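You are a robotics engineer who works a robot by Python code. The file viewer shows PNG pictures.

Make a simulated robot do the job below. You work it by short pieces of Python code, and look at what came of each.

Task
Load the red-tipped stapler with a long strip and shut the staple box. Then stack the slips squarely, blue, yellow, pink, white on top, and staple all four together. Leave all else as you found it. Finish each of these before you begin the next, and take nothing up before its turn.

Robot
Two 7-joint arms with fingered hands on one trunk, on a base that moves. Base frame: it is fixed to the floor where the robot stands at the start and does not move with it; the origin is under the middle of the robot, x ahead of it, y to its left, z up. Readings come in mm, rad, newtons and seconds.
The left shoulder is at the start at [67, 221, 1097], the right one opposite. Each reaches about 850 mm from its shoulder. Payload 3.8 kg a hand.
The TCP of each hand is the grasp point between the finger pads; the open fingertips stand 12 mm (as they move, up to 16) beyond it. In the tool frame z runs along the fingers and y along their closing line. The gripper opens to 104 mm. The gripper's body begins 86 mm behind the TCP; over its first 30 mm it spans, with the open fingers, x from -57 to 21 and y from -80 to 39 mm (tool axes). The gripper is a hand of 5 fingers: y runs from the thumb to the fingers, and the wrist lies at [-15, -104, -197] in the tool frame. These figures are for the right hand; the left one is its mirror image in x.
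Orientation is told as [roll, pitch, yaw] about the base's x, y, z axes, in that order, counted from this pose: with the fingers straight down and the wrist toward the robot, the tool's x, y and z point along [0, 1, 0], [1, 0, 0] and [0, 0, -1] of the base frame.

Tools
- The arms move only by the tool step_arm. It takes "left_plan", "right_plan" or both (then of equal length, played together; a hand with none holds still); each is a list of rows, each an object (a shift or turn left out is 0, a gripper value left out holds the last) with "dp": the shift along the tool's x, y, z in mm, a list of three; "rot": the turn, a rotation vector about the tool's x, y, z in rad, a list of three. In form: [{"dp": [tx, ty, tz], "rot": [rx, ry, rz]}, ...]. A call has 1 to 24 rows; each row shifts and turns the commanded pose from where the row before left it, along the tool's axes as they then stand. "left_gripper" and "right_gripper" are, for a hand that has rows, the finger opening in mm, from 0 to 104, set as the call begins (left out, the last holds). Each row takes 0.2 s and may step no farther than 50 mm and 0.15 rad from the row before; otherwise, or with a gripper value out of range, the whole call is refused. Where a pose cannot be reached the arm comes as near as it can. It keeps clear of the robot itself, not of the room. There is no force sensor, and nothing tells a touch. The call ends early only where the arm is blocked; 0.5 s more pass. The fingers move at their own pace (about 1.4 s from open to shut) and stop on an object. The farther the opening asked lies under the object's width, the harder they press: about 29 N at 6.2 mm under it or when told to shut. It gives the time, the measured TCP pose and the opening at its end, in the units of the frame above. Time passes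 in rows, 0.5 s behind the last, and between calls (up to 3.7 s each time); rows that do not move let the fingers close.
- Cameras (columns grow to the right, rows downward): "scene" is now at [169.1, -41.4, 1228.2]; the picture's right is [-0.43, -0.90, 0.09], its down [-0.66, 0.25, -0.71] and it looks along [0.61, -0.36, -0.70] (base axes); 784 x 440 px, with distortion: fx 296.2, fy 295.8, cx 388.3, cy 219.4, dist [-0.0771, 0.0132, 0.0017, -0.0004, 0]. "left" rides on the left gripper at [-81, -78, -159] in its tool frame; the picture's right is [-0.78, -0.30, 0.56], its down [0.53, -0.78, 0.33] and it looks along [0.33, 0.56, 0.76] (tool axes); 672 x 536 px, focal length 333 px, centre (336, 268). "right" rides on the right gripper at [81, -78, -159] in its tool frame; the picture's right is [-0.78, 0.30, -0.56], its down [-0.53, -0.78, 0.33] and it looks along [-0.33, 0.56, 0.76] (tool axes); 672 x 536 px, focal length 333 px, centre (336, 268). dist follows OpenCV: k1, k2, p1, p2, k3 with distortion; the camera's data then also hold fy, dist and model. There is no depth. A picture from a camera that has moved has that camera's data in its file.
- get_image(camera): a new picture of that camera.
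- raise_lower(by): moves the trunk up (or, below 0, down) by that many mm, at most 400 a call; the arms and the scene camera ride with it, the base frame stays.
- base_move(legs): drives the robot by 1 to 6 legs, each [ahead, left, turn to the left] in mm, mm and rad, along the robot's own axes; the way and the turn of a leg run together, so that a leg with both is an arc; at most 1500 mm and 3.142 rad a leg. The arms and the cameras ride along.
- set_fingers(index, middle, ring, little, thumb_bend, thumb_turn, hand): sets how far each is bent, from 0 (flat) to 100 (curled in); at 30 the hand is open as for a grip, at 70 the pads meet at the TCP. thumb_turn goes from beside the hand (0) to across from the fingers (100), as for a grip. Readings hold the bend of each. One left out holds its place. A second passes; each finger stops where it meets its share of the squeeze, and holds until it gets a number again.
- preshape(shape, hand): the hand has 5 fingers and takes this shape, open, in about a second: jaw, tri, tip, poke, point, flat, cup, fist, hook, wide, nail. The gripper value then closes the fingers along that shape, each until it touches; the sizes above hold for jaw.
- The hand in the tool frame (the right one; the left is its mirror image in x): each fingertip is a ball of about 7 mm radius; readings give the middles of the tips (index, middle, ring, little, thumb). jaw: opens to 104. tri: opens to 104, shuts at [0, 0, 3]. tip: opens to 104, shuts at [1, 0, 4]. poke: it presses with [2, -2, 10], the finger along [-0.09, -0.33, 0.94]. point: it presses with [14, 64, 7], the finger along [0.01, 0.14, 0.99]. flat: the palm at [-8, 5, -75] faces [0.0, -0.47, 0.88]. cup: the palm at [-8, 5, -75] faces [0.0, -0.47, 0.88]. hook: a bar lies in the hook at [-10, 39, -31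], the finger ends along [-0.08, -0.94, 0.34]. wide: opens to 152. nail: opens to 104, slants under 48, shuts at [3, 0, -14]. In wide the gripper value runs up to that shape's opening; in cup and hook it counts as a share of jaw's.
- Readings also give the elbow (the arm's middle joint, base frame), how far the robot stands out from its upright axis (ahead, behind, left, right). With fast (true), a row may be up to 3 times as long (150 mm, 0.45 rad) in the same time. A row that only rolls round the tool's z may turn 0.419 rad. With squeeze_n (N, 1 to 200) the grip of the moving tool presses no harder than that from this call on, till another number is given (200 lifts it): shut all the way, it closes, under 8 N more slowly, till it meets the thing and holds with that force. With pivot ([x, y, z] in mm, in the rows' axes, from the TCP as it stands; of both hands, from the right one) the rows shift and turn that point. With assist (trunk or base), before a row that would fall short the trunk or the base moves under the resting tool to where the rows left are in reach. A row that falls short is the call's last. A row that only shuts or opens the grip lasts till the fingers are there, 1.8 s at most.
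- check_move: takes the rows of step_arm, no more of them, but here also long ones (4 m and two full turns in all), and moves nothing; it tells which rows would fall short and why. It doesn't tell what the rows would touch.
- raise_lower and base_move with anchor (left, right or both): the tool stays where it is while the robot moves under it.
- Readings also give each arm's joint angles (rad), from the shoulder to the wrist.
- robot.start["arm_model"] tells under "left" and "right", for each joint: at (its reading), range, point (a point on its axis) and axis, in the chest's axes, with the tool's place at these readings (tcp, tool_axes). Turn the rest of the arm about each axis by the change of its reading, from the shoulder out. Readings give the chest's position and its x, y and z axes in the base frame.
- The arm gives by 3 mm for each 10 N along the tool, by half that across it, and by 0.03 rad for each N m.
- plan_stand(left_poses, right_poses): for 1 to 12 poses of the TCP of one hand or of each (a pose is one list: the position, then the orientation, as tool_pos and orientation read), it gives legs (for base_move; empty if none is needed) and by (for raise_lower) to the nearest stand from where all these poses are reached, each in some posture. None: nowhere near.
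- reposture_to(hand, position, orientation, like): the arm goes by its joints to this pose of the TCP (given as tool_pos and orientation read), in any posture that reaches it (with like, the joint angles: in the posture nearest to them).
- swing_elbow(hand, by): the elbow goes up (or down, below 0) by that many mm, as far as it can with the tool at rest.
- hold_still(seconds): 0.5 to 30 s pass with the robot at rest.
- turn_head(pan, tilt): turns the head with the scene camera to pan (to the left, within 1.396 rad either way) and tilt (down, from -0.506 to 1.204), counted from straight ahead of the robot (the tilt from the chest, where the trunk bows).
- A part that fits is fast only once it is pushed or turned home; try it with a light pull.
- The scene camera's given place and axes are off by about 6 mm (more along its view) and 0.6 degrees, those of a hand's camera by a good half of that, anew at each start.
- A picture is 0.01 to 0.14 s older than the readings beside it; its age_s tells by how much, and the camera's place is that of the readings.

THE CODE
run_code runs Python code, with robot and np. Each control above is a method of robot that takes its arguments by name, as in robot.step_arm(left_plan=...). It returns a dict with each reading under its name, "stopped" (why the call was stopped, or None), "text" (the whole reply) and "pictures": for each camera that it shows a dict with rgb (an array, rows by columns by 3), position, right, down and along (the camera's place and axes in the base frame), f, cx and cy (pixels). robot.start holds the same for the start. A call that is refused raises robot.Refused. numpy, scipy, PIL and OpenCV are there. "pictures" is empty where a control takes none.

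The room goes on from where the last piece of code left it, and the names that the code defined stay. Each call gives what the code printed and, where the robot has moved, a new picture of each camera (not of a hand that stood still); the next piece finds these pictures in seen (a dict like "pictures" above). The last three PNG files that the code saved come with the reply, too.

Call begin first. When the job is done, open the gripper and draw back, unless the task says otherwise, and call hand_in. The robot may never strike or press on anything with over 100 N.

Request:
begin()

```text
The code runs in /workdir/runs/start0.
time: 0.0
left_tool_pos: [520.9, 16.7, 880.4]
left_orientation: [0.001, 0.001, 0.0]
left_finger_gap: 103.7
left_shape: jaw
left_bend: [30.0, 30.0, 30.0, 30.0, 30.0, 97.0]
left_fingertips: [[-5.3, 57.2, 3.2], [10.9, 58.9, 4.2], [28.1, 60.1, -0.3], [42.6, 57.2, -18.8], [0.4, -59.5, 2.1]]
left_joint angles: [0.819, 0.098, -0.654, 1.95, 0.063, -1.868, 0.677]
left_elbow: [254.6, 230.3, 873.2]
right_tool_pos: [399.5, -443.7, 873.0]
right_orientation: [0.0, 0.001, -0.001]
right_finger_gap: 103.8
right_shape: jaw
right_bend: [30.0, 30.0, 30.0, 30.0, 30.0, 97.0]
right_fingertips: [[5.5, 58.5, 3.6], [-10.7, 59.2, 4.1], [-27.7, 58.8, -0.3], [-43.2, 57.1, -18.8], [0.4, -58.6, 1.9]]
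right_joint angles: [0.159, 2.56, -0.737, 2.224, 1.119, 0.124, 1.127]
right_elbow: [99.9, -399.1, 1330.1]
trunk travel left (down, up): [-180.0, 277.0]
robot x, y, heading: [0.3, 3.2, 0.001]
stands out: [597.0, 316.0, 301.0, 507.0]
chest position: [28.9, -0.5, 1104.5]
chest axes: [[0.9799, 0.0, -0.1994], [0.0, 1.0, 0.0001], [0.1994, -0.0001, 0.9799]]
head pan, tilt: [-0.459, 0.6]
at 0 s; pictures: scene, right, left
```

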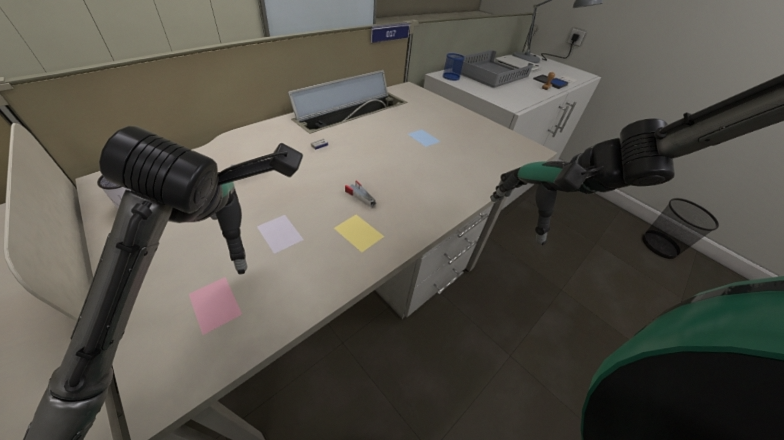

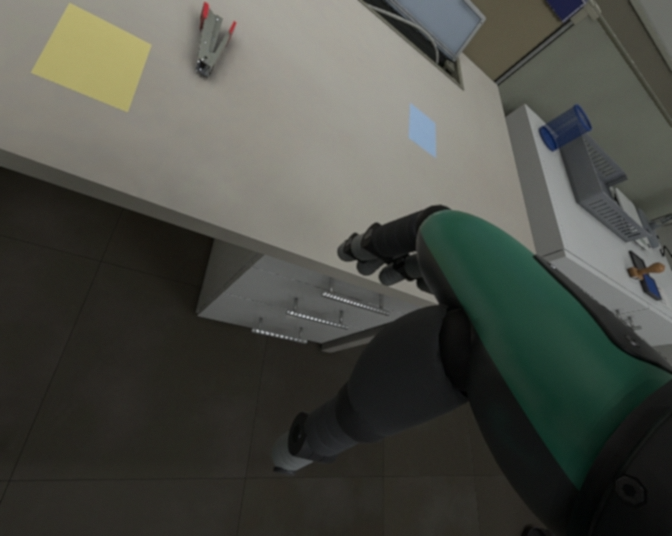

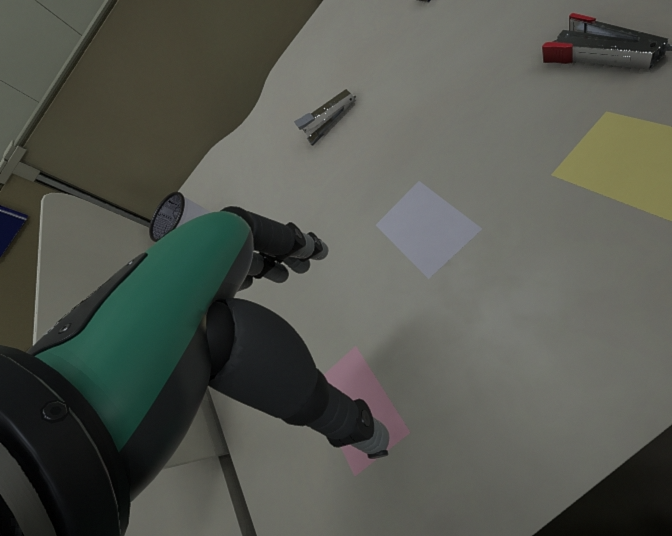

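```python
import numpy as np, json, os
print(robot.start.keys())
for k,v in robot.start.items():
    if k not in ('pictures','text'): print(k, v)
for c,p in robot.start['pictures'].items():
    print(c, {k:(v if k!='rgb' else v.shape) for k,v in p.items()})
print(os.getcwd(), os.listdir('.'))
print([m for m in dir(robot) if not m.startswith('_')])
```

```text
dict_keys(['stopped', 'text', 'time', 'left_tool_pos', 'left_orientation', 'left_finger_gap', 'left_shape', 'left_bend', 'left_fingertips', 'left_joint angles', 'left_elbow', 'right_tool_pos', 'right_orientation', 'right_finger_gap', 'right_shape', 'right_bend', 'right_fingertips', 'right_joint angles', 'right_elbow', 'trunk travel left (down, up)', 'robot x, y, heading', 'stands out', 'chest position', 'chest axes', 'head pan, tilt', 'pictures', 'arm_model'])
stopped None
time 0.0
left_tool_pos [520.9, 16.7, 880.4]
left_orientation [0.001, 0.001, 0.0]
left_finger_gap 103.7
left_shape jaw
left_bend [30.0, 30.0, 30.0, 30.0, 30.0, 97.0]
left_fingertips [[-5.3, 57.2, 3.2], [10.9, 58.9, 4.2], [28.1, 60.1, -0.3], [42.6, 57.2, -18.8], [0.4, -59.5, 2.1]]
left_joint angles [0.819, 0.098, -0.654, 1.95, 0.063, -1.868, 0.677]
left_elbow [254.6, 230.3, 873.2]
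right_tool_pos [399.5, -443.7, 873.0]
right_orientation [0.0, 0.001, -0.001]
right_finger_gap 103.8
right_shape jaw
right_bend [30.0, 30.0, 30.0, 30.0, 30.0, 97.0]
right_fingertips [[5.5, 58.5, 3.6], [-10.7, 59.2, 4.1], [-27.7, 58.8, -0.3], [-43.2, 57.1, -18.8], [0.4, -58.6, 1.9]]
right_joint angles [0.159, 2.56, -0.737, 2.224, 1.119, 0.124, 1.127]
right_elbow [99.9, -399.1, 1330.1]
trunk travel left (down, up) [-180.0, 277.0]
robot x, y, heading [0.3, 3.2, 0.001]
stands out [597.0, 316.0, 301.0, 507.0]
chest position [28.9, -0.5, 1104.5]
chest axes [[0.9799, 0.0, -0.1994], [0.0, 1.0, 0.0001], [0.1994, -0.0001, 0.9799]]
head pan, tilt [-0.459, 0.6]
arm_model {'left': {'at': [0.81838, 0.09826, -0.6538, 1.95006, 0.06353, -1.86733, 0.67632], 'range': [[-1.15192, 2.96706], [-0.40143, 2.56563], [-2.56563, 2.56563], [0.03491, 2.51327], [-2.86234, 2.86234], [-2.00713, 2.00713], [-3.00197, 3.00197]], 'point': [[39.7, 152.2, 0.2], [39.7, 221.2, 0.2], [103.4, 229.8, -59.4], [269.2, 231.9, -182.4], [324.5, 165.2, -116.3], [385.9, 31.7, 51.5], [427.1, 31.7, 15.1]], 'axis': [[0.0, -1.0, 0.0001], [0.6833, 0.0001, 0.7301], [-0.7266, -0.098, 0.68], [-0.3588, -0.7899, -0.4972], [-0.2752, 0.5986, -0.7523], [-0.4148, -0.7799, -0.4688], [-0.749, 0.0001, 0.6626]], 'slides': [False, False, False, False, False, False, False], 'tcp': [527.6, 16.6, -120.9], 'tool_axes': [[0.0, 1.0, -0.0001], [0.9799, 0.0, 0.1994], [0.1994, -0.0001, -0.9799]]}, 'right': {'at': [0.1583, 2.55953, -0.73653, 2.22285, 1.11911, 0.12462, 1.12713], 'range': [[-1.15192, 2.96706], [-0.40143, 2.56563], [-2.56563, 2.56563], [0.03491, 2.51327], [-2.86234, 2.86234], [-2.00713, 2.00713], [-3.00197, 3.00197]], 'point': [[39.7, -152.0, 0.2], [39.7, -221.0, 0.2], [28.1, -269.1, 72.5], [24.5, -398.1, 233.8], [109.9, -432.9, 175.6],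 [267.8, -458.0, 20.0], [309.0, -458.0, -16.4]], 'axis': [[0.0, -1.0, 0.0001], [-0.9875, 0.0, -0.1579], [-0.1319, -0.5496, 0.8249], [0.5989, 0.6189, 0.5081], [0.7078, -0.1124, -0.6974], [0.5984, -0.4293, 0.6765], [0.749, -0.0002, -0.6626]], 'slides': [False, False, False, False, False, False, False], 'tcp': [409.4, -443.0, -152.4], 'tool_axes': [[0.0001, 1.0, -0.0002], [0.9799, -0.0001, 0.1994], [0.1994, -0.0002, -0.9799]]}}
scene {'position': array([ 169.1,  -41.4, 1228.2]), 'right': array([-0.4335, -0.8968,  0.0881]), 'down': array([-0.6612,  0.2501, -0.7072]), 'along': array([ 0.6122, -0.3649, -0.7015]), 'f': 296.2, 'cx': 388.3, 'cy': 219.4, 'fy': 295.8, 'dist': array([-0.0771,  0.0132,  0.0017, -0.0004,  0.    ]), 'model': 'radial', 'age_s': 0.02, 'rgb': (440, 784, 3)}
right {'position': array([ 319.5, -361.7, 1031.9]), 'right': array([ 0.2969, -0.7752,  0.5575]), 'down': array([-0.777 , -0.5356, -0.3309]), 'along': array([ 0.5551, -0.3349, -0.7613]), 'f': 333.4, 'cx': 336.0, 'cy': 268.0, 'age_s': 0.017, 'rgb': (536, 672, 3)}
left {'position': array([ 441.7,  -63.4, 1039.8]), 'right': array([-0.2972, -0.7753, -0.5574]), 'down': array([-0.7764,  0.536 , -0.3315]), 'along': array([ 0.5558,  0.3342, -0.7612]), 'f': 333.4, 'cx': 336.0, 'cy': 268.0, 'age_s': 0.037, 'rgb': (536, 672, 3)}
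/workdir/runs/start0 ['now.json', '.link', '.new', '.mark', '.shown', 'printed.txt', 'pics']
['Refused', 'start']
at 0 s; pictures: none, as the robot has not moved
```

```python
helpers = r'''
import numpy as np, cv2, pickle
from scipy.spatial.transform import Rotation as Rot
from PIL import Image
R0=np.array([[0,1,0],[1,0,0],[0,0,-1]],float).T
def Rof(o): return Rot.from_euler('xyz',o).as_matrix()@R0
def ori(R): return Rot.from_matrix(R@R0.T).as_euler('xyz')
def unit(v):
    v=np.array(v,float); return v/np.linalg.norm(v)
def camR(p):
    M=np.array([p['right'],p['down'],p['along']],float).T
    U,_,V=np.linalg.svd(M); return U@V
def KD(p):
    K=np.array([[p['f'],0,p['cx']],[0,p.get('fy',p['f']),p['cy']],[0,0,1.]])
    return K,np.array(p.get('dist',np.zeros(5)),float)
def ray(p,uv):
    K,D=KD(p)
    n=cv2.undistortPointsIter(np.array([[uv]],float),K,D,None,None,(3,50,1e-9))[0,0]
    return np.array(p['position'],float), unit(camR(p)@np.array([n[0],n[1],1.]))
def onz(p,uv,z):
    o,d=ray(p,uv); return o+d*(z-o[2])/d[2]
def proj(p,X):
    K,D=KD(p); X=np.atleast_2d(np.array(X,float))
    Xc=(X-p['position'])@camR(p)
    return cv2.projectPoints(Xc,np.zeros(3),np.zeros(3),K,D)[0][:,0,:]
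def tri(obs):
    A=np.zeros((3,3));b=np.zeros(3);rs=[]
    for p,uv in obs:
        o,d=ray(p,uv);M=np.eye(3)-np.outer(d,d);A+=M;b+=M@o;rs.append((o,M))
    X=np.linalg.solve(A,b)
    return X,[round(float(np.linalg.norm(M@(X-o))),1) for o,M in rs]
def crop(p,box,s=4,name='c.png',grid=0,gain=1.0,marks=None):
    im=p['rgb'] if isinstance(p,dict) else p
    x0,y0,x1,y1=[int(v) for v in box]
    x0=max(x0,0);y0=max(y0,0);x1=min(x1,im.shape[1]);y1=min(y1,im.shape[0])
    c=cv2.resize(np.ascontiguousarray(im[y0:y1,x0:x1]),None,fx=s,fy=s,interpolation=cv2.INTER_CUBIC)
    if gain!=1.0: c=(255*(c/255.)**(1/gain)).clip(0,255).astype(np.uint8)
    if grid:
        for x in range((x0//grid+1)*grid,x1,grid):
            X=int((x-x0+.5)*s); cv2.line(c,(X,0),(X,8),(255,255,0),1); cv2.putText(c,str(x),(X-12,20),0,0.4,(255,255,0),1)
            for y in range((y0//grid+1)*grid,y1,grid):
                Y=int((y-y0+.5)*s); cv2.circle(c,(X,Y),1,(0,255,255),-1)
        for y in range((y0//grid+1)*grid,y1,grid):
            Y=int((y-y0+.5)*s); cv2.line(c,(0,Y),(8,Y),(255,255,0),1); cv2.putText(c,str(y),(10,Y+4),0,0.4,(255,255,0),1)
    if marks is not None:
        for m in marks:
            cv2.drawMarker(c,(int((m[0]-x0+.5)*s),int((m[1]-y0+.5)*s)),(0,255,0),cv2.MARKER_CROSS,9,1)
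    if name: Image.fromarray(c).save(name)
    return c
np.set_printoptions(precision=3,suppress=True,linewidth=160)
'''
open('helpers.py','w').write(helpers); exec(helpers)
S0=robot.start['pictures']
crop(S0['scene'],(200,60,480,280),4,'a.png',20)
crop(S0['left'],(500,0,672,110),6,'b.png',20,1.3)
crop(S0['right'],(150,0,280,100),7,'c.png',20,1.3)
# yellow corners
print(tri([(S0['left'],(552,175)),(S0['right'],(70,3)),(S0['scene'],(334.5,228.5))]))
print(tri([(S0['left'],(606,112)),(S0['right'],(151,44)),(S0['scene'],(356,214.5))]))
```

```text
(array([ 596.022, -156.373,  757.825]), [7.5, 3.9, 8.3])
(array([ 620.313, -215.386,  756.318]), [6.8, 3.9, 8.5])
at 0 s; pictures: a.png, b.png, c.png
```

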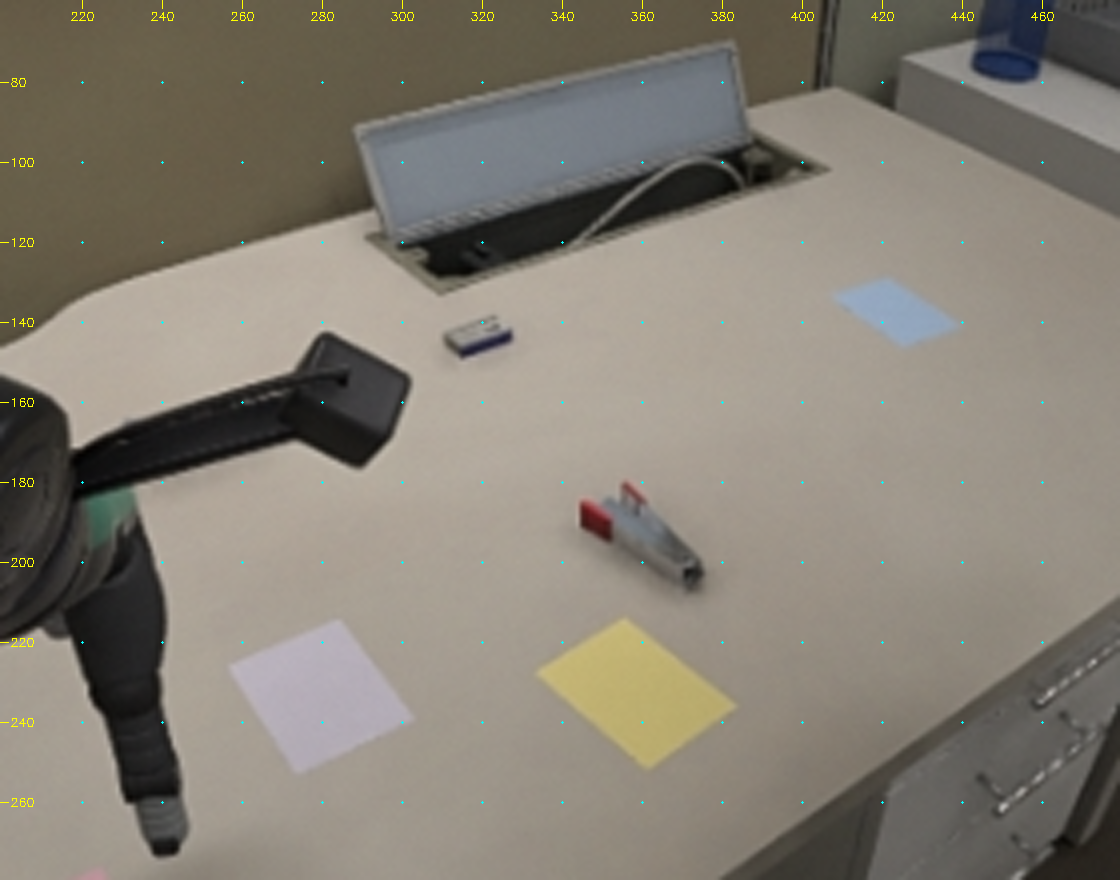

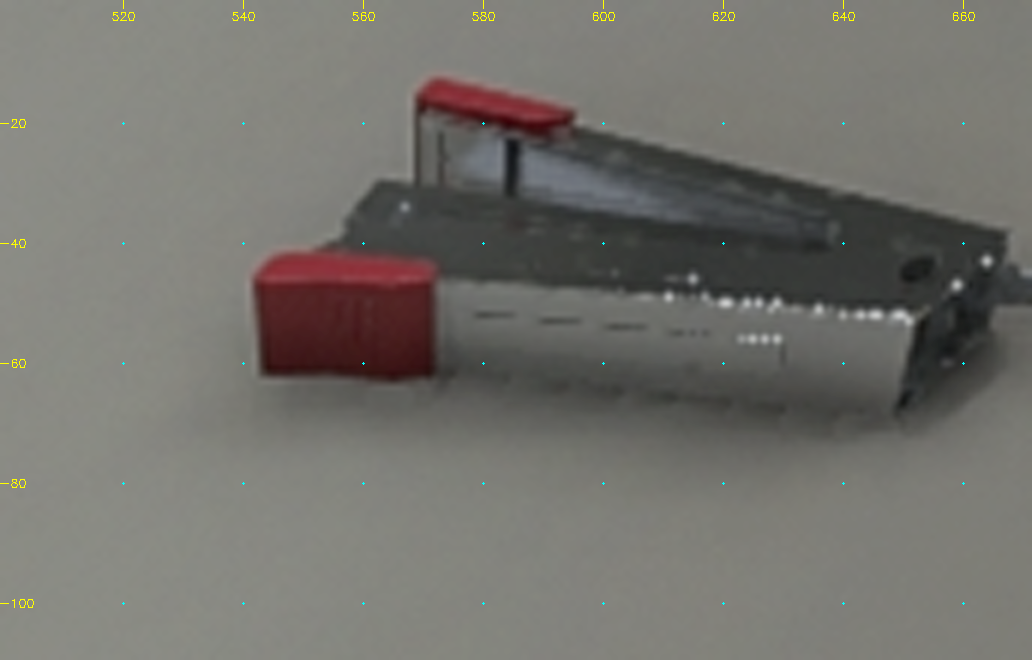

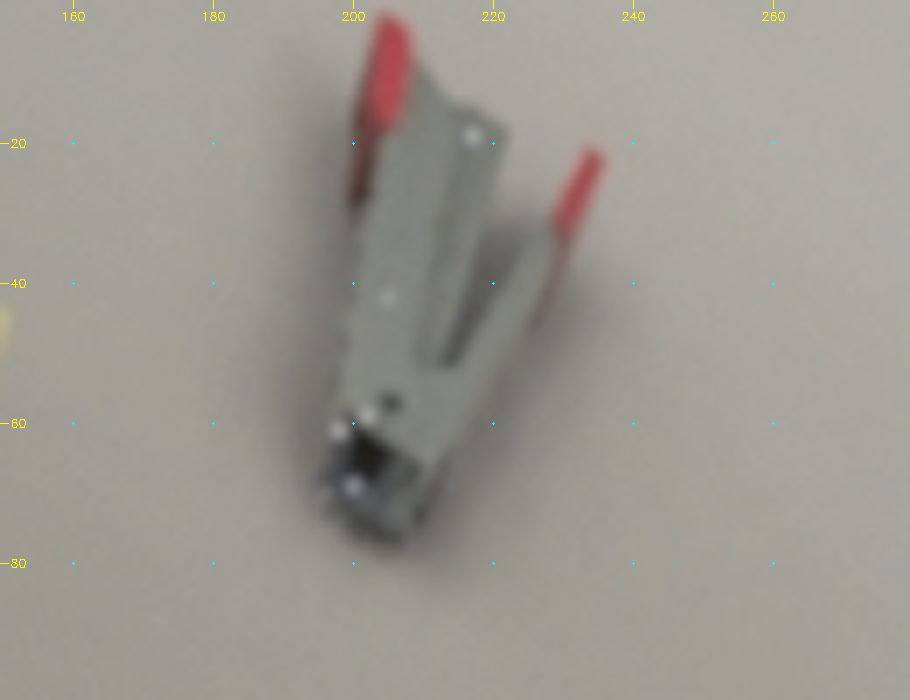

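```python
h2 = r'''
class St: pass
st=St(); st.r=robot.start; st.cmd={}
def upd(r):
    st.r=r
    if r.get('stopped'): print('STOPPED:',r['stopped'])
    return r
def pose(h): return np.array(st.r[h+'_tool_pos'],float), Rof(st.r[h+'_orientation'])
def show(h=None):
    for k in ([h] if h else ['left','right']):
        print(k,st.r[k+'_tool_pos'],st.r[k+'_orientation'],'gap',st.r[k+'_finger_gap'],st.r[k+'_shape'],'q',st.r[k+'_joint angles'],'elb',st.r[k+'_elbow'])
def tips(h):
    p,R=pose(h); return p+np.array(st.r[h+'_fingertips'])@R.T
def rows_between(p0,Ra,p1,Rb,step=40,rstep=0.13,n=None):
    rv=Rot.from_matrix(Ra.T@Rb).as_rotvec()
    if n is None: n=int(max(1,np.ceil(np.linalg.norm(p1-p0)/step),np.ceil(np.linalg.norm(rv)/rstep)))
    rows=[];Rc=Ra.copy();d=(p1-p0)/n
    for i in range(n):
        rows.append({'dp':[float(x) for x in Rc.T@d],'rot':[float(x) for x in rv/n]})
        Rc=Rc@Rot.from_rotvec(rv/n).as_matrix()
    return rows
def cur(h):
    return st.cmd[h] if h in st.cmd else pose(h)
def pic(c):
    r=robot.get_image(camera=c); return r['pictures'][c]
CAMP={'right':np.array([81,-78,-159.]),'left':np.array([-81,-78,-159.])}
'''
exec(h2); open('h2.py','w').write(h2)
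sc=S0['scene']
for n,uv in dict(box=(319,145),stap_tip=(349,191),stap_back=(373,205),blue=(423,138),yellow=(359,233),white=(280,234),pink=(215,306),edge1=(140,440),edge2=(420,252),edge3=(490,203),corner=(560,153)).items():
    print(n,onz(sc,uv,750))
for n,uv in dict(grey=(325,118),stap_tip=(543,62),stap_back=(649,68),white=(428,229),pink=(368,410),cup=(168,217),edge=(535,535),edge2=(671,425)).items():
    print('L',n,onz(S0['left'],uv,750))
for n,uv in dict(blue=(422,130),e1=(0,150),e2=(330,265)).items():
    print('R',n,onz(S0['right'],uv,750))
for h in ['left','right']:
    p,R=pose(h); print(h,R.T@(S0[h]['position']-p)); print(R.T@camR(S0[h]))
print(robot.start['text'])
```

```text
box [ 947.189 -232.338  750.   ]
stap_tip [ 712.85  -241.327  750.   ]
stap_back [ 643.926 -276.889  750.   ]
blue [ 888.7   -563.547  750.   ]
yellow [ 571.325 -211.765  750.   ]
white [628.886 -54.644 750.   ]
pink [502.46  82.99 750.  ]
edge1 [335.889 190.212 750.   ]
edge2 [ 475.115 -310.546  750.   ]
edge3 [ 547.2   -564.142  750.   ]
corner [ 669.072 -988.58   750.   ]
L grey [888.319  -5.485 750.   ]
L stap_tip [ 714.979 -217.002  750.   ]
L stap_back [ 639.913 -254.307  750.   ]
L white [628.429 -44.354 750.   ]
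L pink [501.293  84.575 750.   ]
L cup [997.724 370.243 750.   ]
L edge [389.813   0.711 750.   ]
L edge2 [ 420.424 -101.132  750.   ]
R blue [ 878.709 -545.432  750.   ]
R e1 [ 443.578 -213.073  750.   ]
R e2 [ 523.759 -477.686  750.   ]
left [ -79.941  -79.359 -159.401]
[[-0.776  0.536  0.333]
 [-0.297 -0.776  0.557]
 [ 0.557  0.333  0.761]]
right [  81.92   -80.241 -158.82 ]
[[-0.775 -0.536 -0.334]
 [ 0.297 -0.776  0.556]
 [-0.558  0.332  0.761]]
time: 0.0
left_tool_pos: [520.9, 16.7, 880.4]
left_orientation: [0.001, 0.001, 0.0]
left_finger_gap: 103.7
left_shape: jaw
left_bend: [30.0, 30.0, 30.0, 30.0, 30.0, 97.0]
left_fingertips: [[-5.3, 57.2, 3.2], [10.9, 58.9, 4.2], [28.1, 60.1, -0.3], [42.6, 57.2, -18.8], [0.4, -59.5, 2.1]]
left_joint angles: [0.819, 0.098, -0.654, 1.95, 0.063, -1.868, 0.677]
left_elbow: [254.6, 230.3, 873.2]
right_tool_pos: [399.5, -443.7, 873.0]
right_orientation: [0.0, 0.001, -0.001]
right_finger_gap: 103.8
right_shape: jaw
right_bend: [30.0, 30.0, 30.0, 30.0, 30.0, 97.0]
right_fingertips: [[5.5, 58.5, 3.6], [-10.7, 59.2, 4.1], [-27.7, 58.8, -0.3], [-43.2, 57.1, -18.8], [0.4, -58.6, 1.9]]
right_joint angles: [0.159, 2.56, -0.737, 2.224, 1.119, 0.124, 1.127]
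right_elbow: [99.9, -399.1, 1330.1]
trunk travel left (down, up): [-180.0, 277.0]
robot x, y, heading: [0.3, 3.2, 0.001]
stands out: [597.0, 316.0, 301.0, 507.0]
chest position: [28.9, -0.5, 1104.5]
chest axes: [[0.9799, 0.0, -0.1994], [0.0, 1.0, 0.0001], [0.1994, -0.0001, 0.9799]]
head pan, tilt: [-0.459, 0.6]
at 0 s; pictures: none, as the robot has not moved
```

```python
ims=[]
for pan,tilt in [(0.27,1.2),(0.3,0.5),(-0.3,1.1)]:
    upd(robot.turn_head(pan=pan,tilt=tilt)); p=pic('scene'); ims.append(p)
    crop(p,(0,0,784,440),1.5,f'h{len(ims)}.png',0,1.3)
```

```text
at 4 s; pictures: scene, h1.png, h2.png, h3.png
```

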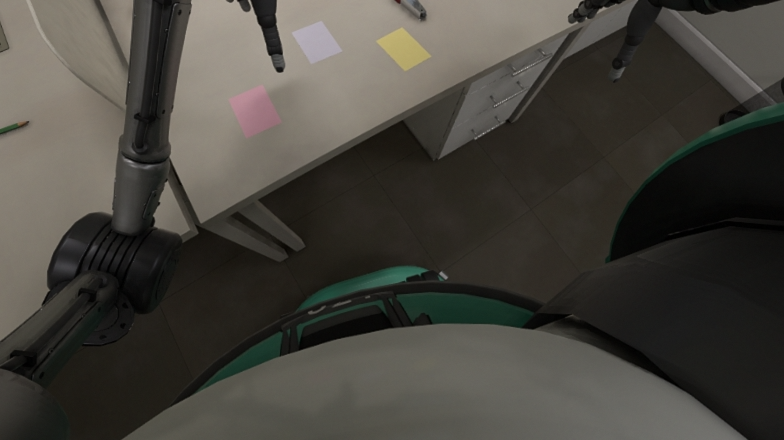

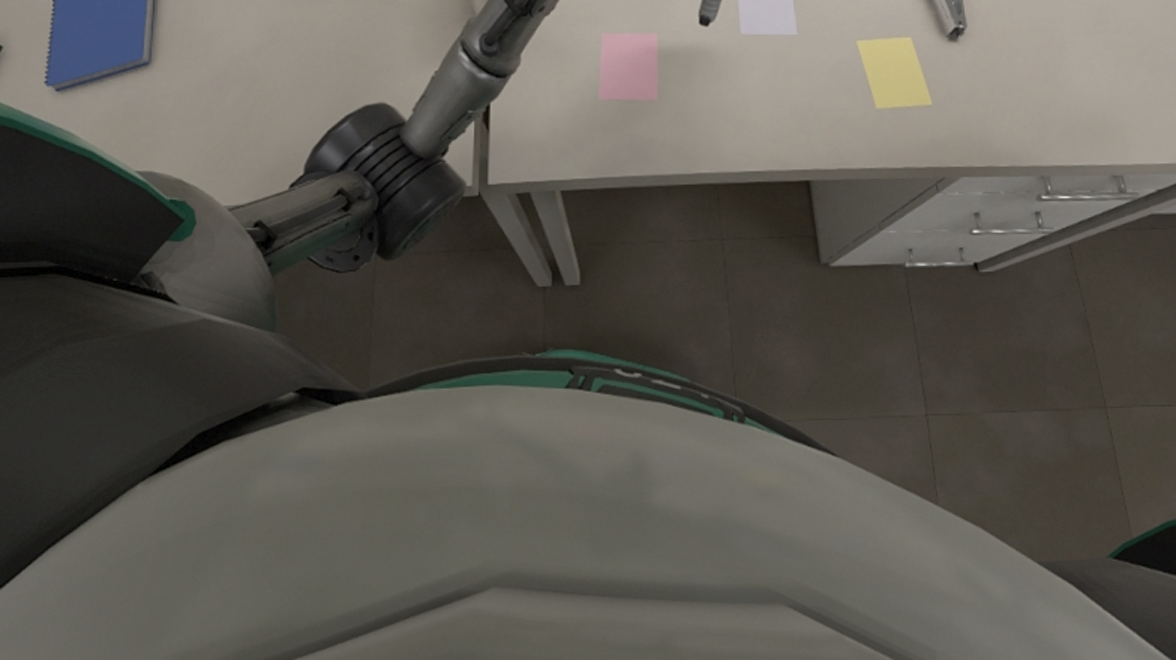

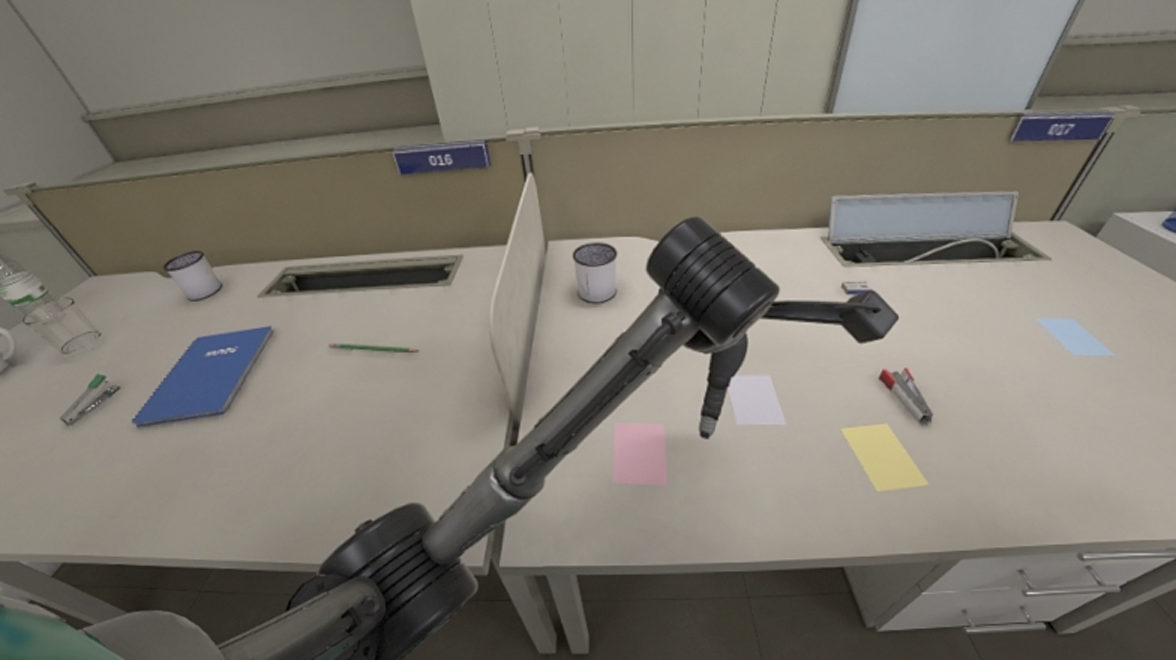

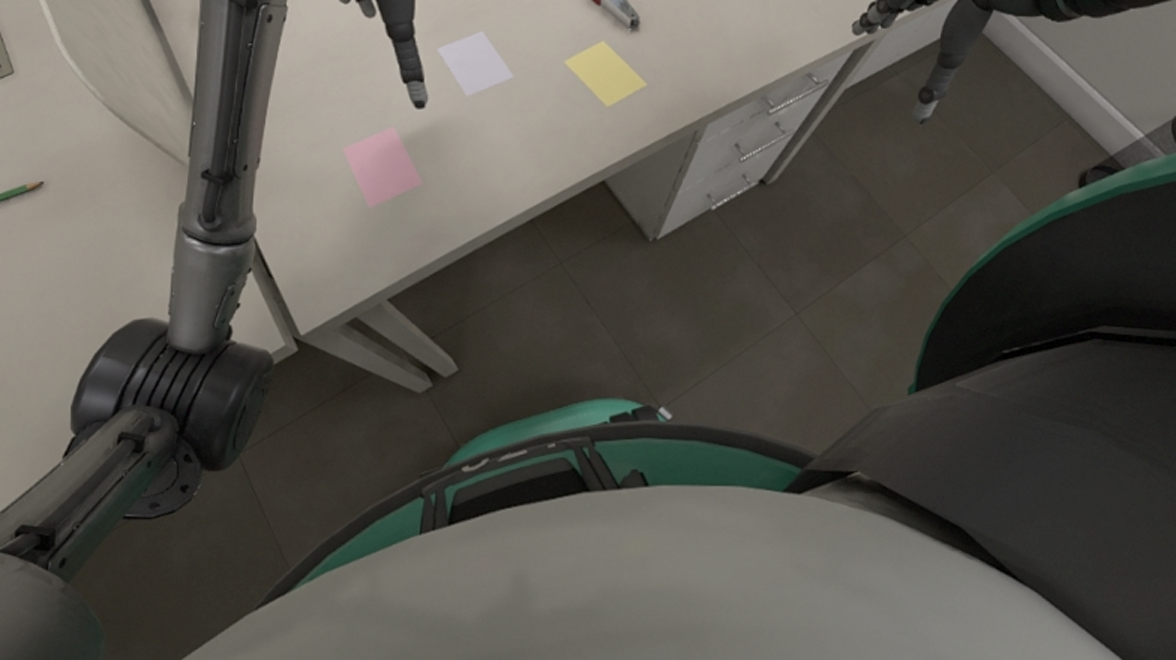

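```python
a=onz(ims[0],(490/1.5,183/1.5),750); b=onz(ims[0],(1170/1.5,163/1.5),750); print(a,b,np.arctan2(*(b-a)[[0,1]]*[1,-1]))
a=onz(ims[2],(302/1.5,335/1.5),750); b=onz(ims[2],(860/1.5,40/1.5),750); print(a,b,np.arctan2(*(b-a)[[0,1]]*[1,-1]))
TH=0.275
Rd=Rot.from_euler('z',TH).as_matrix()
D=lambda X: Rd.T@np.array(X,float)
print('edge',D(a),D(b))
print('leg',D(onz(ims[0],(573/1.5,285/1.5),0)),D(onz(ims[2],(450/1.5,375/1.5),0)))
print('drawer',D(onz(ims[0],(828/1.5,266/1.5),0)),D(onz(ims[2],(652/1.5,241/1.5),0)),D(onz(ims[0],(975/1.5,266/1.5),0)))
print('tri drawer',tri([(ims[0],(828/1.5,266/1.5)),(ims[2],(652/1.5,241/1.5)),(S0['right'],(197,315))]))
for z in (200,300,400): print('base front',z,onz(ims[2],(590/1.5,400/1.5),z),onz(ims[2],(668/1.5,412/1.5),z),onz(ims[0],(560/1.5,350/1.5),z))
print(st.r['stands out'])
for n,X in dict(box=(947,-228,750),stap=(680,-245,750),blue=(883,-555,750),yel=(571,-207,750),white=(628,-48,750),pink=(501,84,750),grey=(888,-5,750)).items(): print(n,D(X))
```

```text
[333.832 198.587 750.   ] [ 554.214 -532.13   750.   ] 0.29292117545121016
[328.115 197.134 750.   ] [ 565.311 -600.312  750.   ] 0.2891109870453808
edge [369.317 100.628 750.   ] [ 381.056 -731.264  750.   ]
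leg [470.36   64.388   0.   ] [459.986  71.451   0.   ]
drawer [ 510.394 -646.078    0.   ] [ 503.65  -629.452    0.   ] [  505.945 -1074.666     0.   ]
tri drawer (array([ 613.231, -436.79 ,  101.655]), [7.4, 5.7, 6.5])
base front 200 [ 234.398 -126.902  200.   ] [ 158.444 -287.367  200.   ] [230.898 148.645 200.   ]
base front 300 [ 224.958 -116.092  300.   ] [ 156.656 -260.391  300.   ] [220.958 135.147 300.   ]
base front 400 [ 215.519 -105.282  400.   ] [ 154.868 -233.415  400.   ] [211.018 121.65  400.   ]
[597.0, 316.0, 301.0, 507.0]
box [ 849.504 -476.588  750.   ]
stap [ 587.92  -420.446  750.   ]
blue [ 699.113 -773.922  750.   ]
yel [ 493.335 -354.275  750.   ]
white [ 591.369 -216.728  750.   ]
pink [504.985 -55.201 750.   ]
grey [ 853.276 -245.946  750.   ]
at 4 s; pictures: none, as the robot has not moved
```

```python
h3 = r'''
TH=0.29
Rd=Rot.from_euler('z',TH).as_matrix()
def D(X): return Rd.T@np.array(X,float)
def B(X): return Rd@np.array(X,float)
def Dp(p):
    if p.get('desk'): return p
    q=dict(p)
    for k in ('position','right','down','along'): q[k]=D(p[k])
    q['desk']=True; return q
def pose(h): return D(st.r[h+'_tool_pos']), Rd.T@Rof(st.r[h+'_orientation'])
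PICS=[]
def pic(c):
    r=robot.get_image(camera=c); p=Dp(r['pictures'][c]); p['cam']=c; p['id']=len(PICS)
    if 'left_tool_pos' in r: st.r=r
    p['poses']={h:pose(h) for h in ('left','right')}; p['tips']={h:tips(h) for h in ('left','right')}
    PICS.append(p); return p
def show(h=None):
    for k in ([h] if h else ['left','right']):
        p,R=pose(k)
        print(k,p.round(1),ori(R).round(3),'gap',st.r[k+'_finger_gap'],st.r[k+'_shape'],'q',np.round(st.r[k+'_joint angles'],2),'elb',D(st.r[k+'_elbow']).round(0))
def base():
    x,y,a=st.r['robot x, y, heading']; return D([x,y,0])[:2].round(1),round(a-TH,3)
def plan(h,wps,step=40,rstep=0.13,start=None):
    p,R=start if start is not None else cur(h); rows=[]
    for w in wps:
        p1=p if w[0] is None else np.array(w[0],float); R1=R if (len(w)<2 or w[1] is None) else (Rof(w[1]) if np.ndim(w[1])==1 else w[1])
        rows+=rows_between(p,R,p1,R1,step,rstep); p,R=p1,R1
    return rows,(p,R)
def path(h,wps,g=None,step=40,rstep=0.13,quiet=False,**kw):
    rows,end=plan(h,wps,step,rstep)
    for i in range(0,len(rows),24):
        a={h+'_plan':rows[i:i+24]}
        if g is not None and i==0: a[h+'_gripper']=float(g)
        r=upd(robot.step_arm(**a,**kw))
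        if r.get('stopped'):
            st.cmd.pop(h,None); show(h); return False
    st.cmd[h]=end
    p,R=pose(h); e=p-end[0]; er=Rot.from_matrix(R@end[1].T).as_rotvec()
    if not quiet or np.linalg.norm(e)>3 or np.linalg.norm(er)>0.03: print(h,'at',p.round(1),'err',e.round(1),er.round(3),'gap',st.r[h+'_finger_gap'])
    return True
def go(h,p=None,o=None,**kw): return path(h,[(p,o)],**kw)
def rel(h,d,**kw): return go(h,cur(h)[0]+np.array(d,float),None,**kw)
def chk(h,wps):
    rows,end=plan(h,wps,400,1.0)
    r=robot.check_move(**{h+'_plan':rows}); return r['text']
def grip(h,g,n=1,**kw):
    r=upd(robot.step_arm(**{h+'_plan':[{'dp':[0,0,0],'rot':[0,0,0]}]*n,h+'_gripper':float(g)},**kw))
    print(h,'gap',r[h+'_finger_gap'],'bend',r[h+'_bend'],'pos',pose(h)[0].round(1)); return r
def repost(h,p,o,like=None):
    R=Rof(o) if np.ndim(o)==1 else o
    a=dict(hand=h,position=[float(x) for x in B(p)],orientation=[float(x) for x in ori(Rd@R)])
    if like is not None: a['like']=[float(x) for x in like]
    r=upd(robot.reposture_to(**a)); st.cmd.pop(h,None); show(h); return r
'''
exec(h3); open('h3.py','w').write(h3)
t=B([40,-400,0]); print(t)
r=upd(robot.base_move(legs=[[float(t[0]),float(t[1]-3),0],[0,0,TH]])); print(r['text'])
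upd(robot.turn_head(pan=0,tilt=0.65)); print(base()); show()
```

```text
[ 152.711 -371.859    0.   ]
time: 8.0
left_tool_pos: [645.5, -199.6, 880.1]
left_orientation: [-0.002, 0.0, 0.314]
left_finger_gap: 103.7
left_shape: jaw
left_bend: [30.0, 30.0, 30.0, 30.0, 30.0, 97.0]
left_fingertips: [[-5.3, 57.2, 3.2], [10.9, 58.9, 4.2], [28.1, 60.1, -0.3], [42.6, 57.2, -18.8], [0.4, -59.5, 2.1]]
left_joint angles: [0.817, 0.098, -0.654, 1.95, 0.065, -1.866, 0.677]
left_elbow: [326.6, -78.9, 874.1]
right_tool_pos: [670.3, -673.8, 873.0]
right_orientation: [0.0, 0.001, 0.315]
right_finger_gap: 103.6
right_shape: jaw
right_bend: [30.0, 30.0, 30.0, 30.0, 30.0, 97.0]
right_fingertips: [[5.5, 58.5, 3.6], [-10.7, 59.2, 4.1], [-27.7, 58.8, -0.3], [-43.2, 57.1, -18.8], [0.4, -58.6, 1.9]]
right_joint angles: [0.157, 2.56, -0.737, 2.224, 1.119, 0.126, 1.127]
right_elbow: [372.2, -724.7, 1328.1]
trunk travel left (down, up): [-180.0, 277.0]
robot x, y, heading: [157.3, -375.3, 0.31]
stands out: [597.0, 357.0, 353.0, 508.0]
chest position: [181.9, -368.0, 1103.3]
chest axes: [[0.9314, 0.3048, -0.1991], [-0.3108, 0.9505, 0.0009], [0.1895, 0.061, 0.98]]
head pan, tilt: [-0.3, 1.1]
(array([  43.4, -404.5]), 0.02)
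left [ 561.7 -375.6  880. ] [-0.002  0.     0.024] gap 103.7 jaw q [ 0.82  0.1  -0.65  1.95  0.06 -1.87  0.68] elb [ 290. -169.  874.]
right [ 449.4 -837.   873.3] [0.    0.001 0.024] gap 103.6 jaw q [ 0.16  2.56 -0.74  2.22  1.12  0.13  1.13] elb [ 149. -802. 1328.]
at 9 s; pictures: scene, right, left
```

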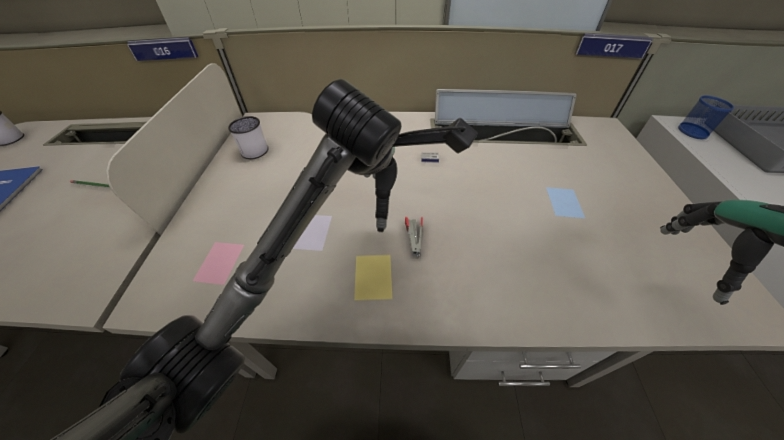

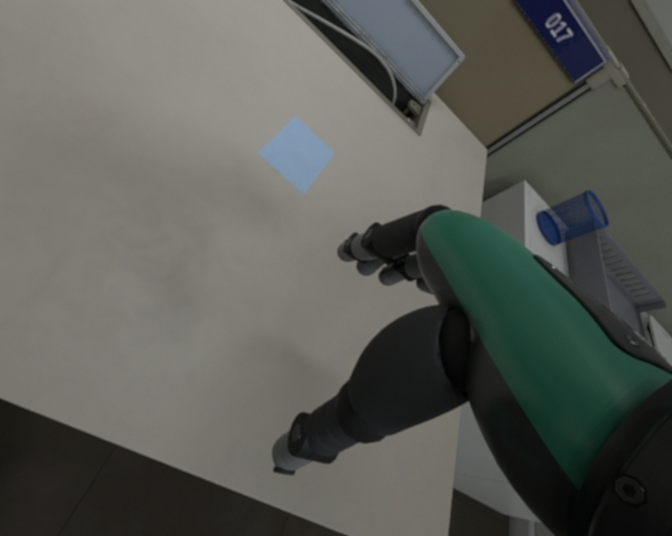

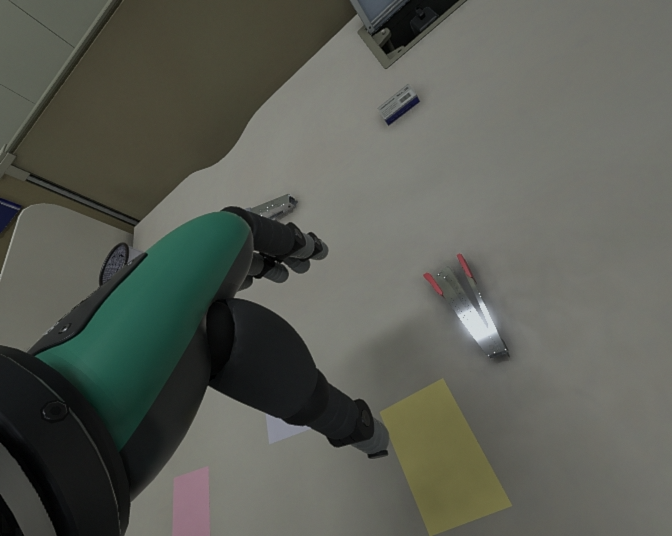

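```python
h4=r'''
from scipy.optimize import least_squares
AM=robot.start['arm_model']
def chest():
    C=np.array(st.r['chest axes'],float).T
    U,_,V=np.linalg.svd(C); return D(st.r['chest position']),Rd.T@(U@V)
def fk(h,q,ch=None,full=False):
    m=AM[h]; c,C=ch if ch is not None else chest()
    R=np.eye(3);t=np.zeros(3);pts=[];ax=[]
    for i in range(7):
        a=unit(m['axis'][i]);p=np.array(m['point'][i],float)
        pts.append(c+C@(R@p+t)); ax.append(C@R@a)
        Ri=Rot.from_rotvec(a*(q[i]-m['at'][i])).as_matrix()
        t=R@(p-Ri@p)+t;R=R@Ri
    P=c+C@(R@np.array(m['tcp'])+t);RR=C@R@np.array(m['tool_axes']).T
    if full: return P,RR,np.array(pts),np.array(ax)
    return P,RR
def ik(h,p,o,q0=None,ch=None,marg=0.05):
    R=Rof(o) if np.ndim(o)==1 else o
    rg=np.array(AM[h]['range']);lo=rg[:,0]+marg;hi=rg[:,1]-marg
    q=np.clip(np.array(st.r[h+'_joint angles'] if q0 is None else q0,float),lo,hi); ch=ch or chest()
    for it in range(60):
        P,RR,pts,ax=fk(h,q,ch,True)
        e=np.r_[p-P,200*Rot.from_matrix(R@RR.T).as_rotvec()]
        if np.linalg.norm(e)<0.1: break
        J=np.vstack([np.cross(ax,P-pts).T,200*ax.T])
        for k in range(3):
            dq=J.T@np.linalg.solve(J@J.T+100*np.eye(6),e)
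            bad=((q<=lo+1e-6)&(dq<0))|((q>=hi-1e-6)&(dq>0))
            if not bad.any(): break
            J[:,bad]=0
        dq*=min(1,0.4/(np.abs(dq).max()+1e-9)); q=np.clip(q+dq,lo,hi)
    return q,float(np.linalg.norm(e))
def iks(h,p,o,n=25,ch=None):
    rg=np.array(AM[h]['range']);rs=np.random.RandomState(0);out=[]
    for i in range(n):
        q,e=ik(h,np.array(p,float),o,rs.uniform(rg[:,0]*.8,rg[:,1]*.8),ch)
        if e<1:
            m=np.minimum(q-rg[:,0],rg[:,1]-q).min(); out.append((round(m,2),q.round(2),fk(h,q,ch,True)[2][3].round(0)))
    return sorted(out,key=lambda x:-x[0])
def cam_at(h,campos,o):
    R=Rof(o) if np.ndim(o)==1 else o
    return np.array(campos,float)-R@CAMP[h]
def cropat(p,X,half=60,s=6,name='c.png',grid=20,gain=1.3,marks=None):
    u=proj(p,X)[0]; return crop(p,(u[0]-half,u[1]-half,u[0]+half,u[1]+half),s,name,grid,gain,None if marks is None else proj(p,marks))
'''
exec(h4); open('h4.py','w').write(h4)
for h in ('left','right'): print(fk(h,st.r[h+'_joint angles'])[0],pose(h)[0])
L1=pic('left'); S1=pic('scene'); R1=pic('right')
print(onz(L1,(465,305),760),onz(L1,(399,104),760))
go('left',[560,-345,800],[0,0,0])
L2=pic('left')
cropat(L2,[595,-430,760],110,4.5,'a.png')
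```

```text
[ 561.808 -374.709  881.359] [ 561.748 -375.617  880.   ]
[ 450.712 -836.431  873.665] [ 449.435 -836.965  873.3  ]
[ 581.416 -428.507  760.   ] [ 832.817 -477.811  760.   ]
left at [ 559.8 -343.8  798.9] err [-0.2  1.2 -1.1] [0.002 0.002 0.006] gap 103.7
at 11 s; pictures: scene, left, a.png
```

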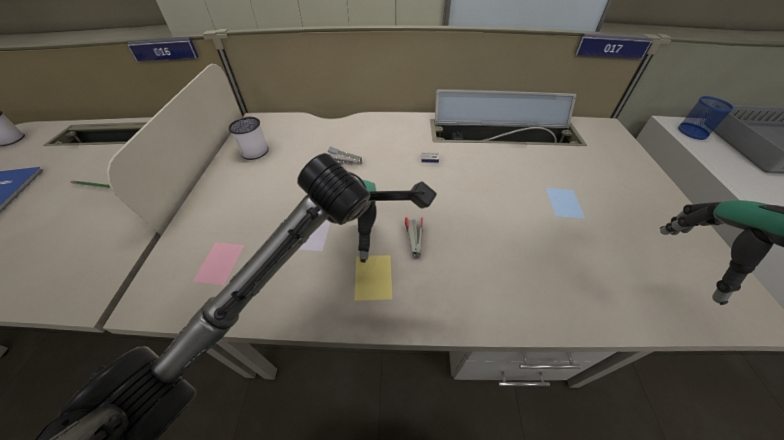

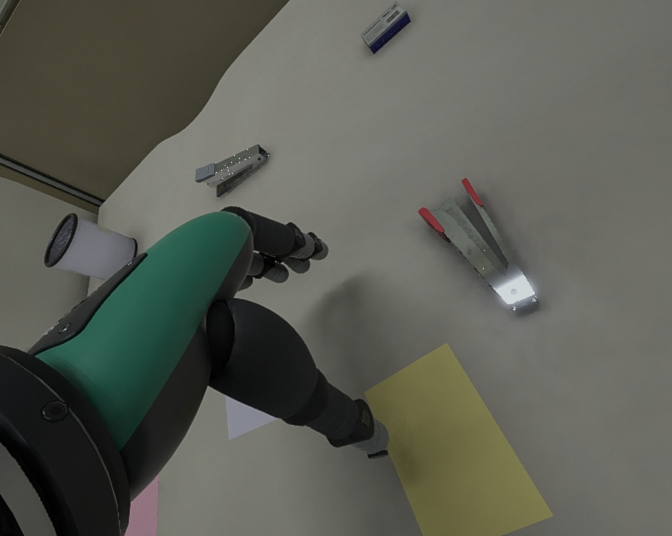

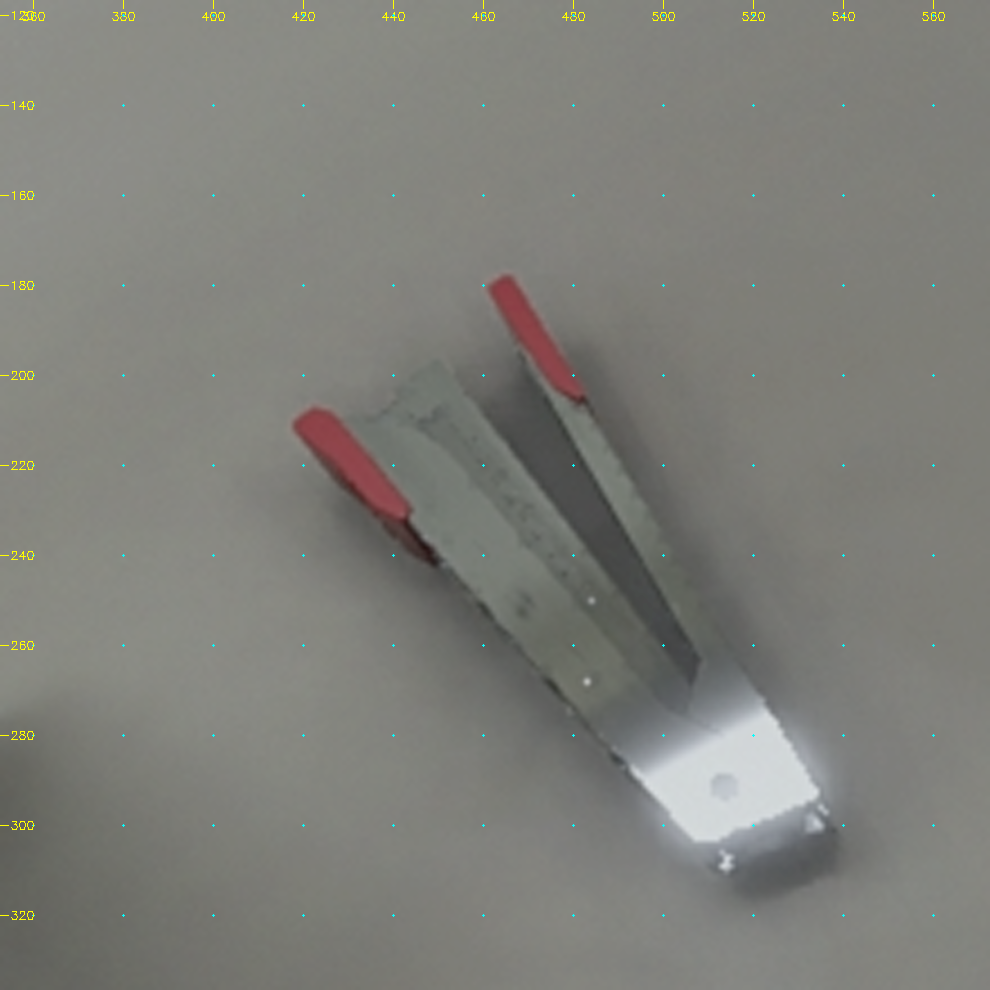

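```python
go('left',[625,-350,795],[0,0,0]); L3=pic('left')
cropat(L3,[590,-430,760],110,4.5,'a.png')
print(chk('left',[([790,-390,800],[0,-0.2,-0.1])]))
```

```text
left at [ 624.9 -349.1  795.1] err [-0.1  0.9  0.1] [0.004 0.002 0.006] gap 103.7
every row is in reach
left fingertips at the last pose, as now bent (base frame): [[925.0, -141.0, 809.0], [923.0, -124.0, 808.0], [920.0, -107.0, 812.0], [911.0, -94.0, 830.0], [812.0, -157.0, 787.0]]
at 13 s; pictures: scene, left, a.png
```

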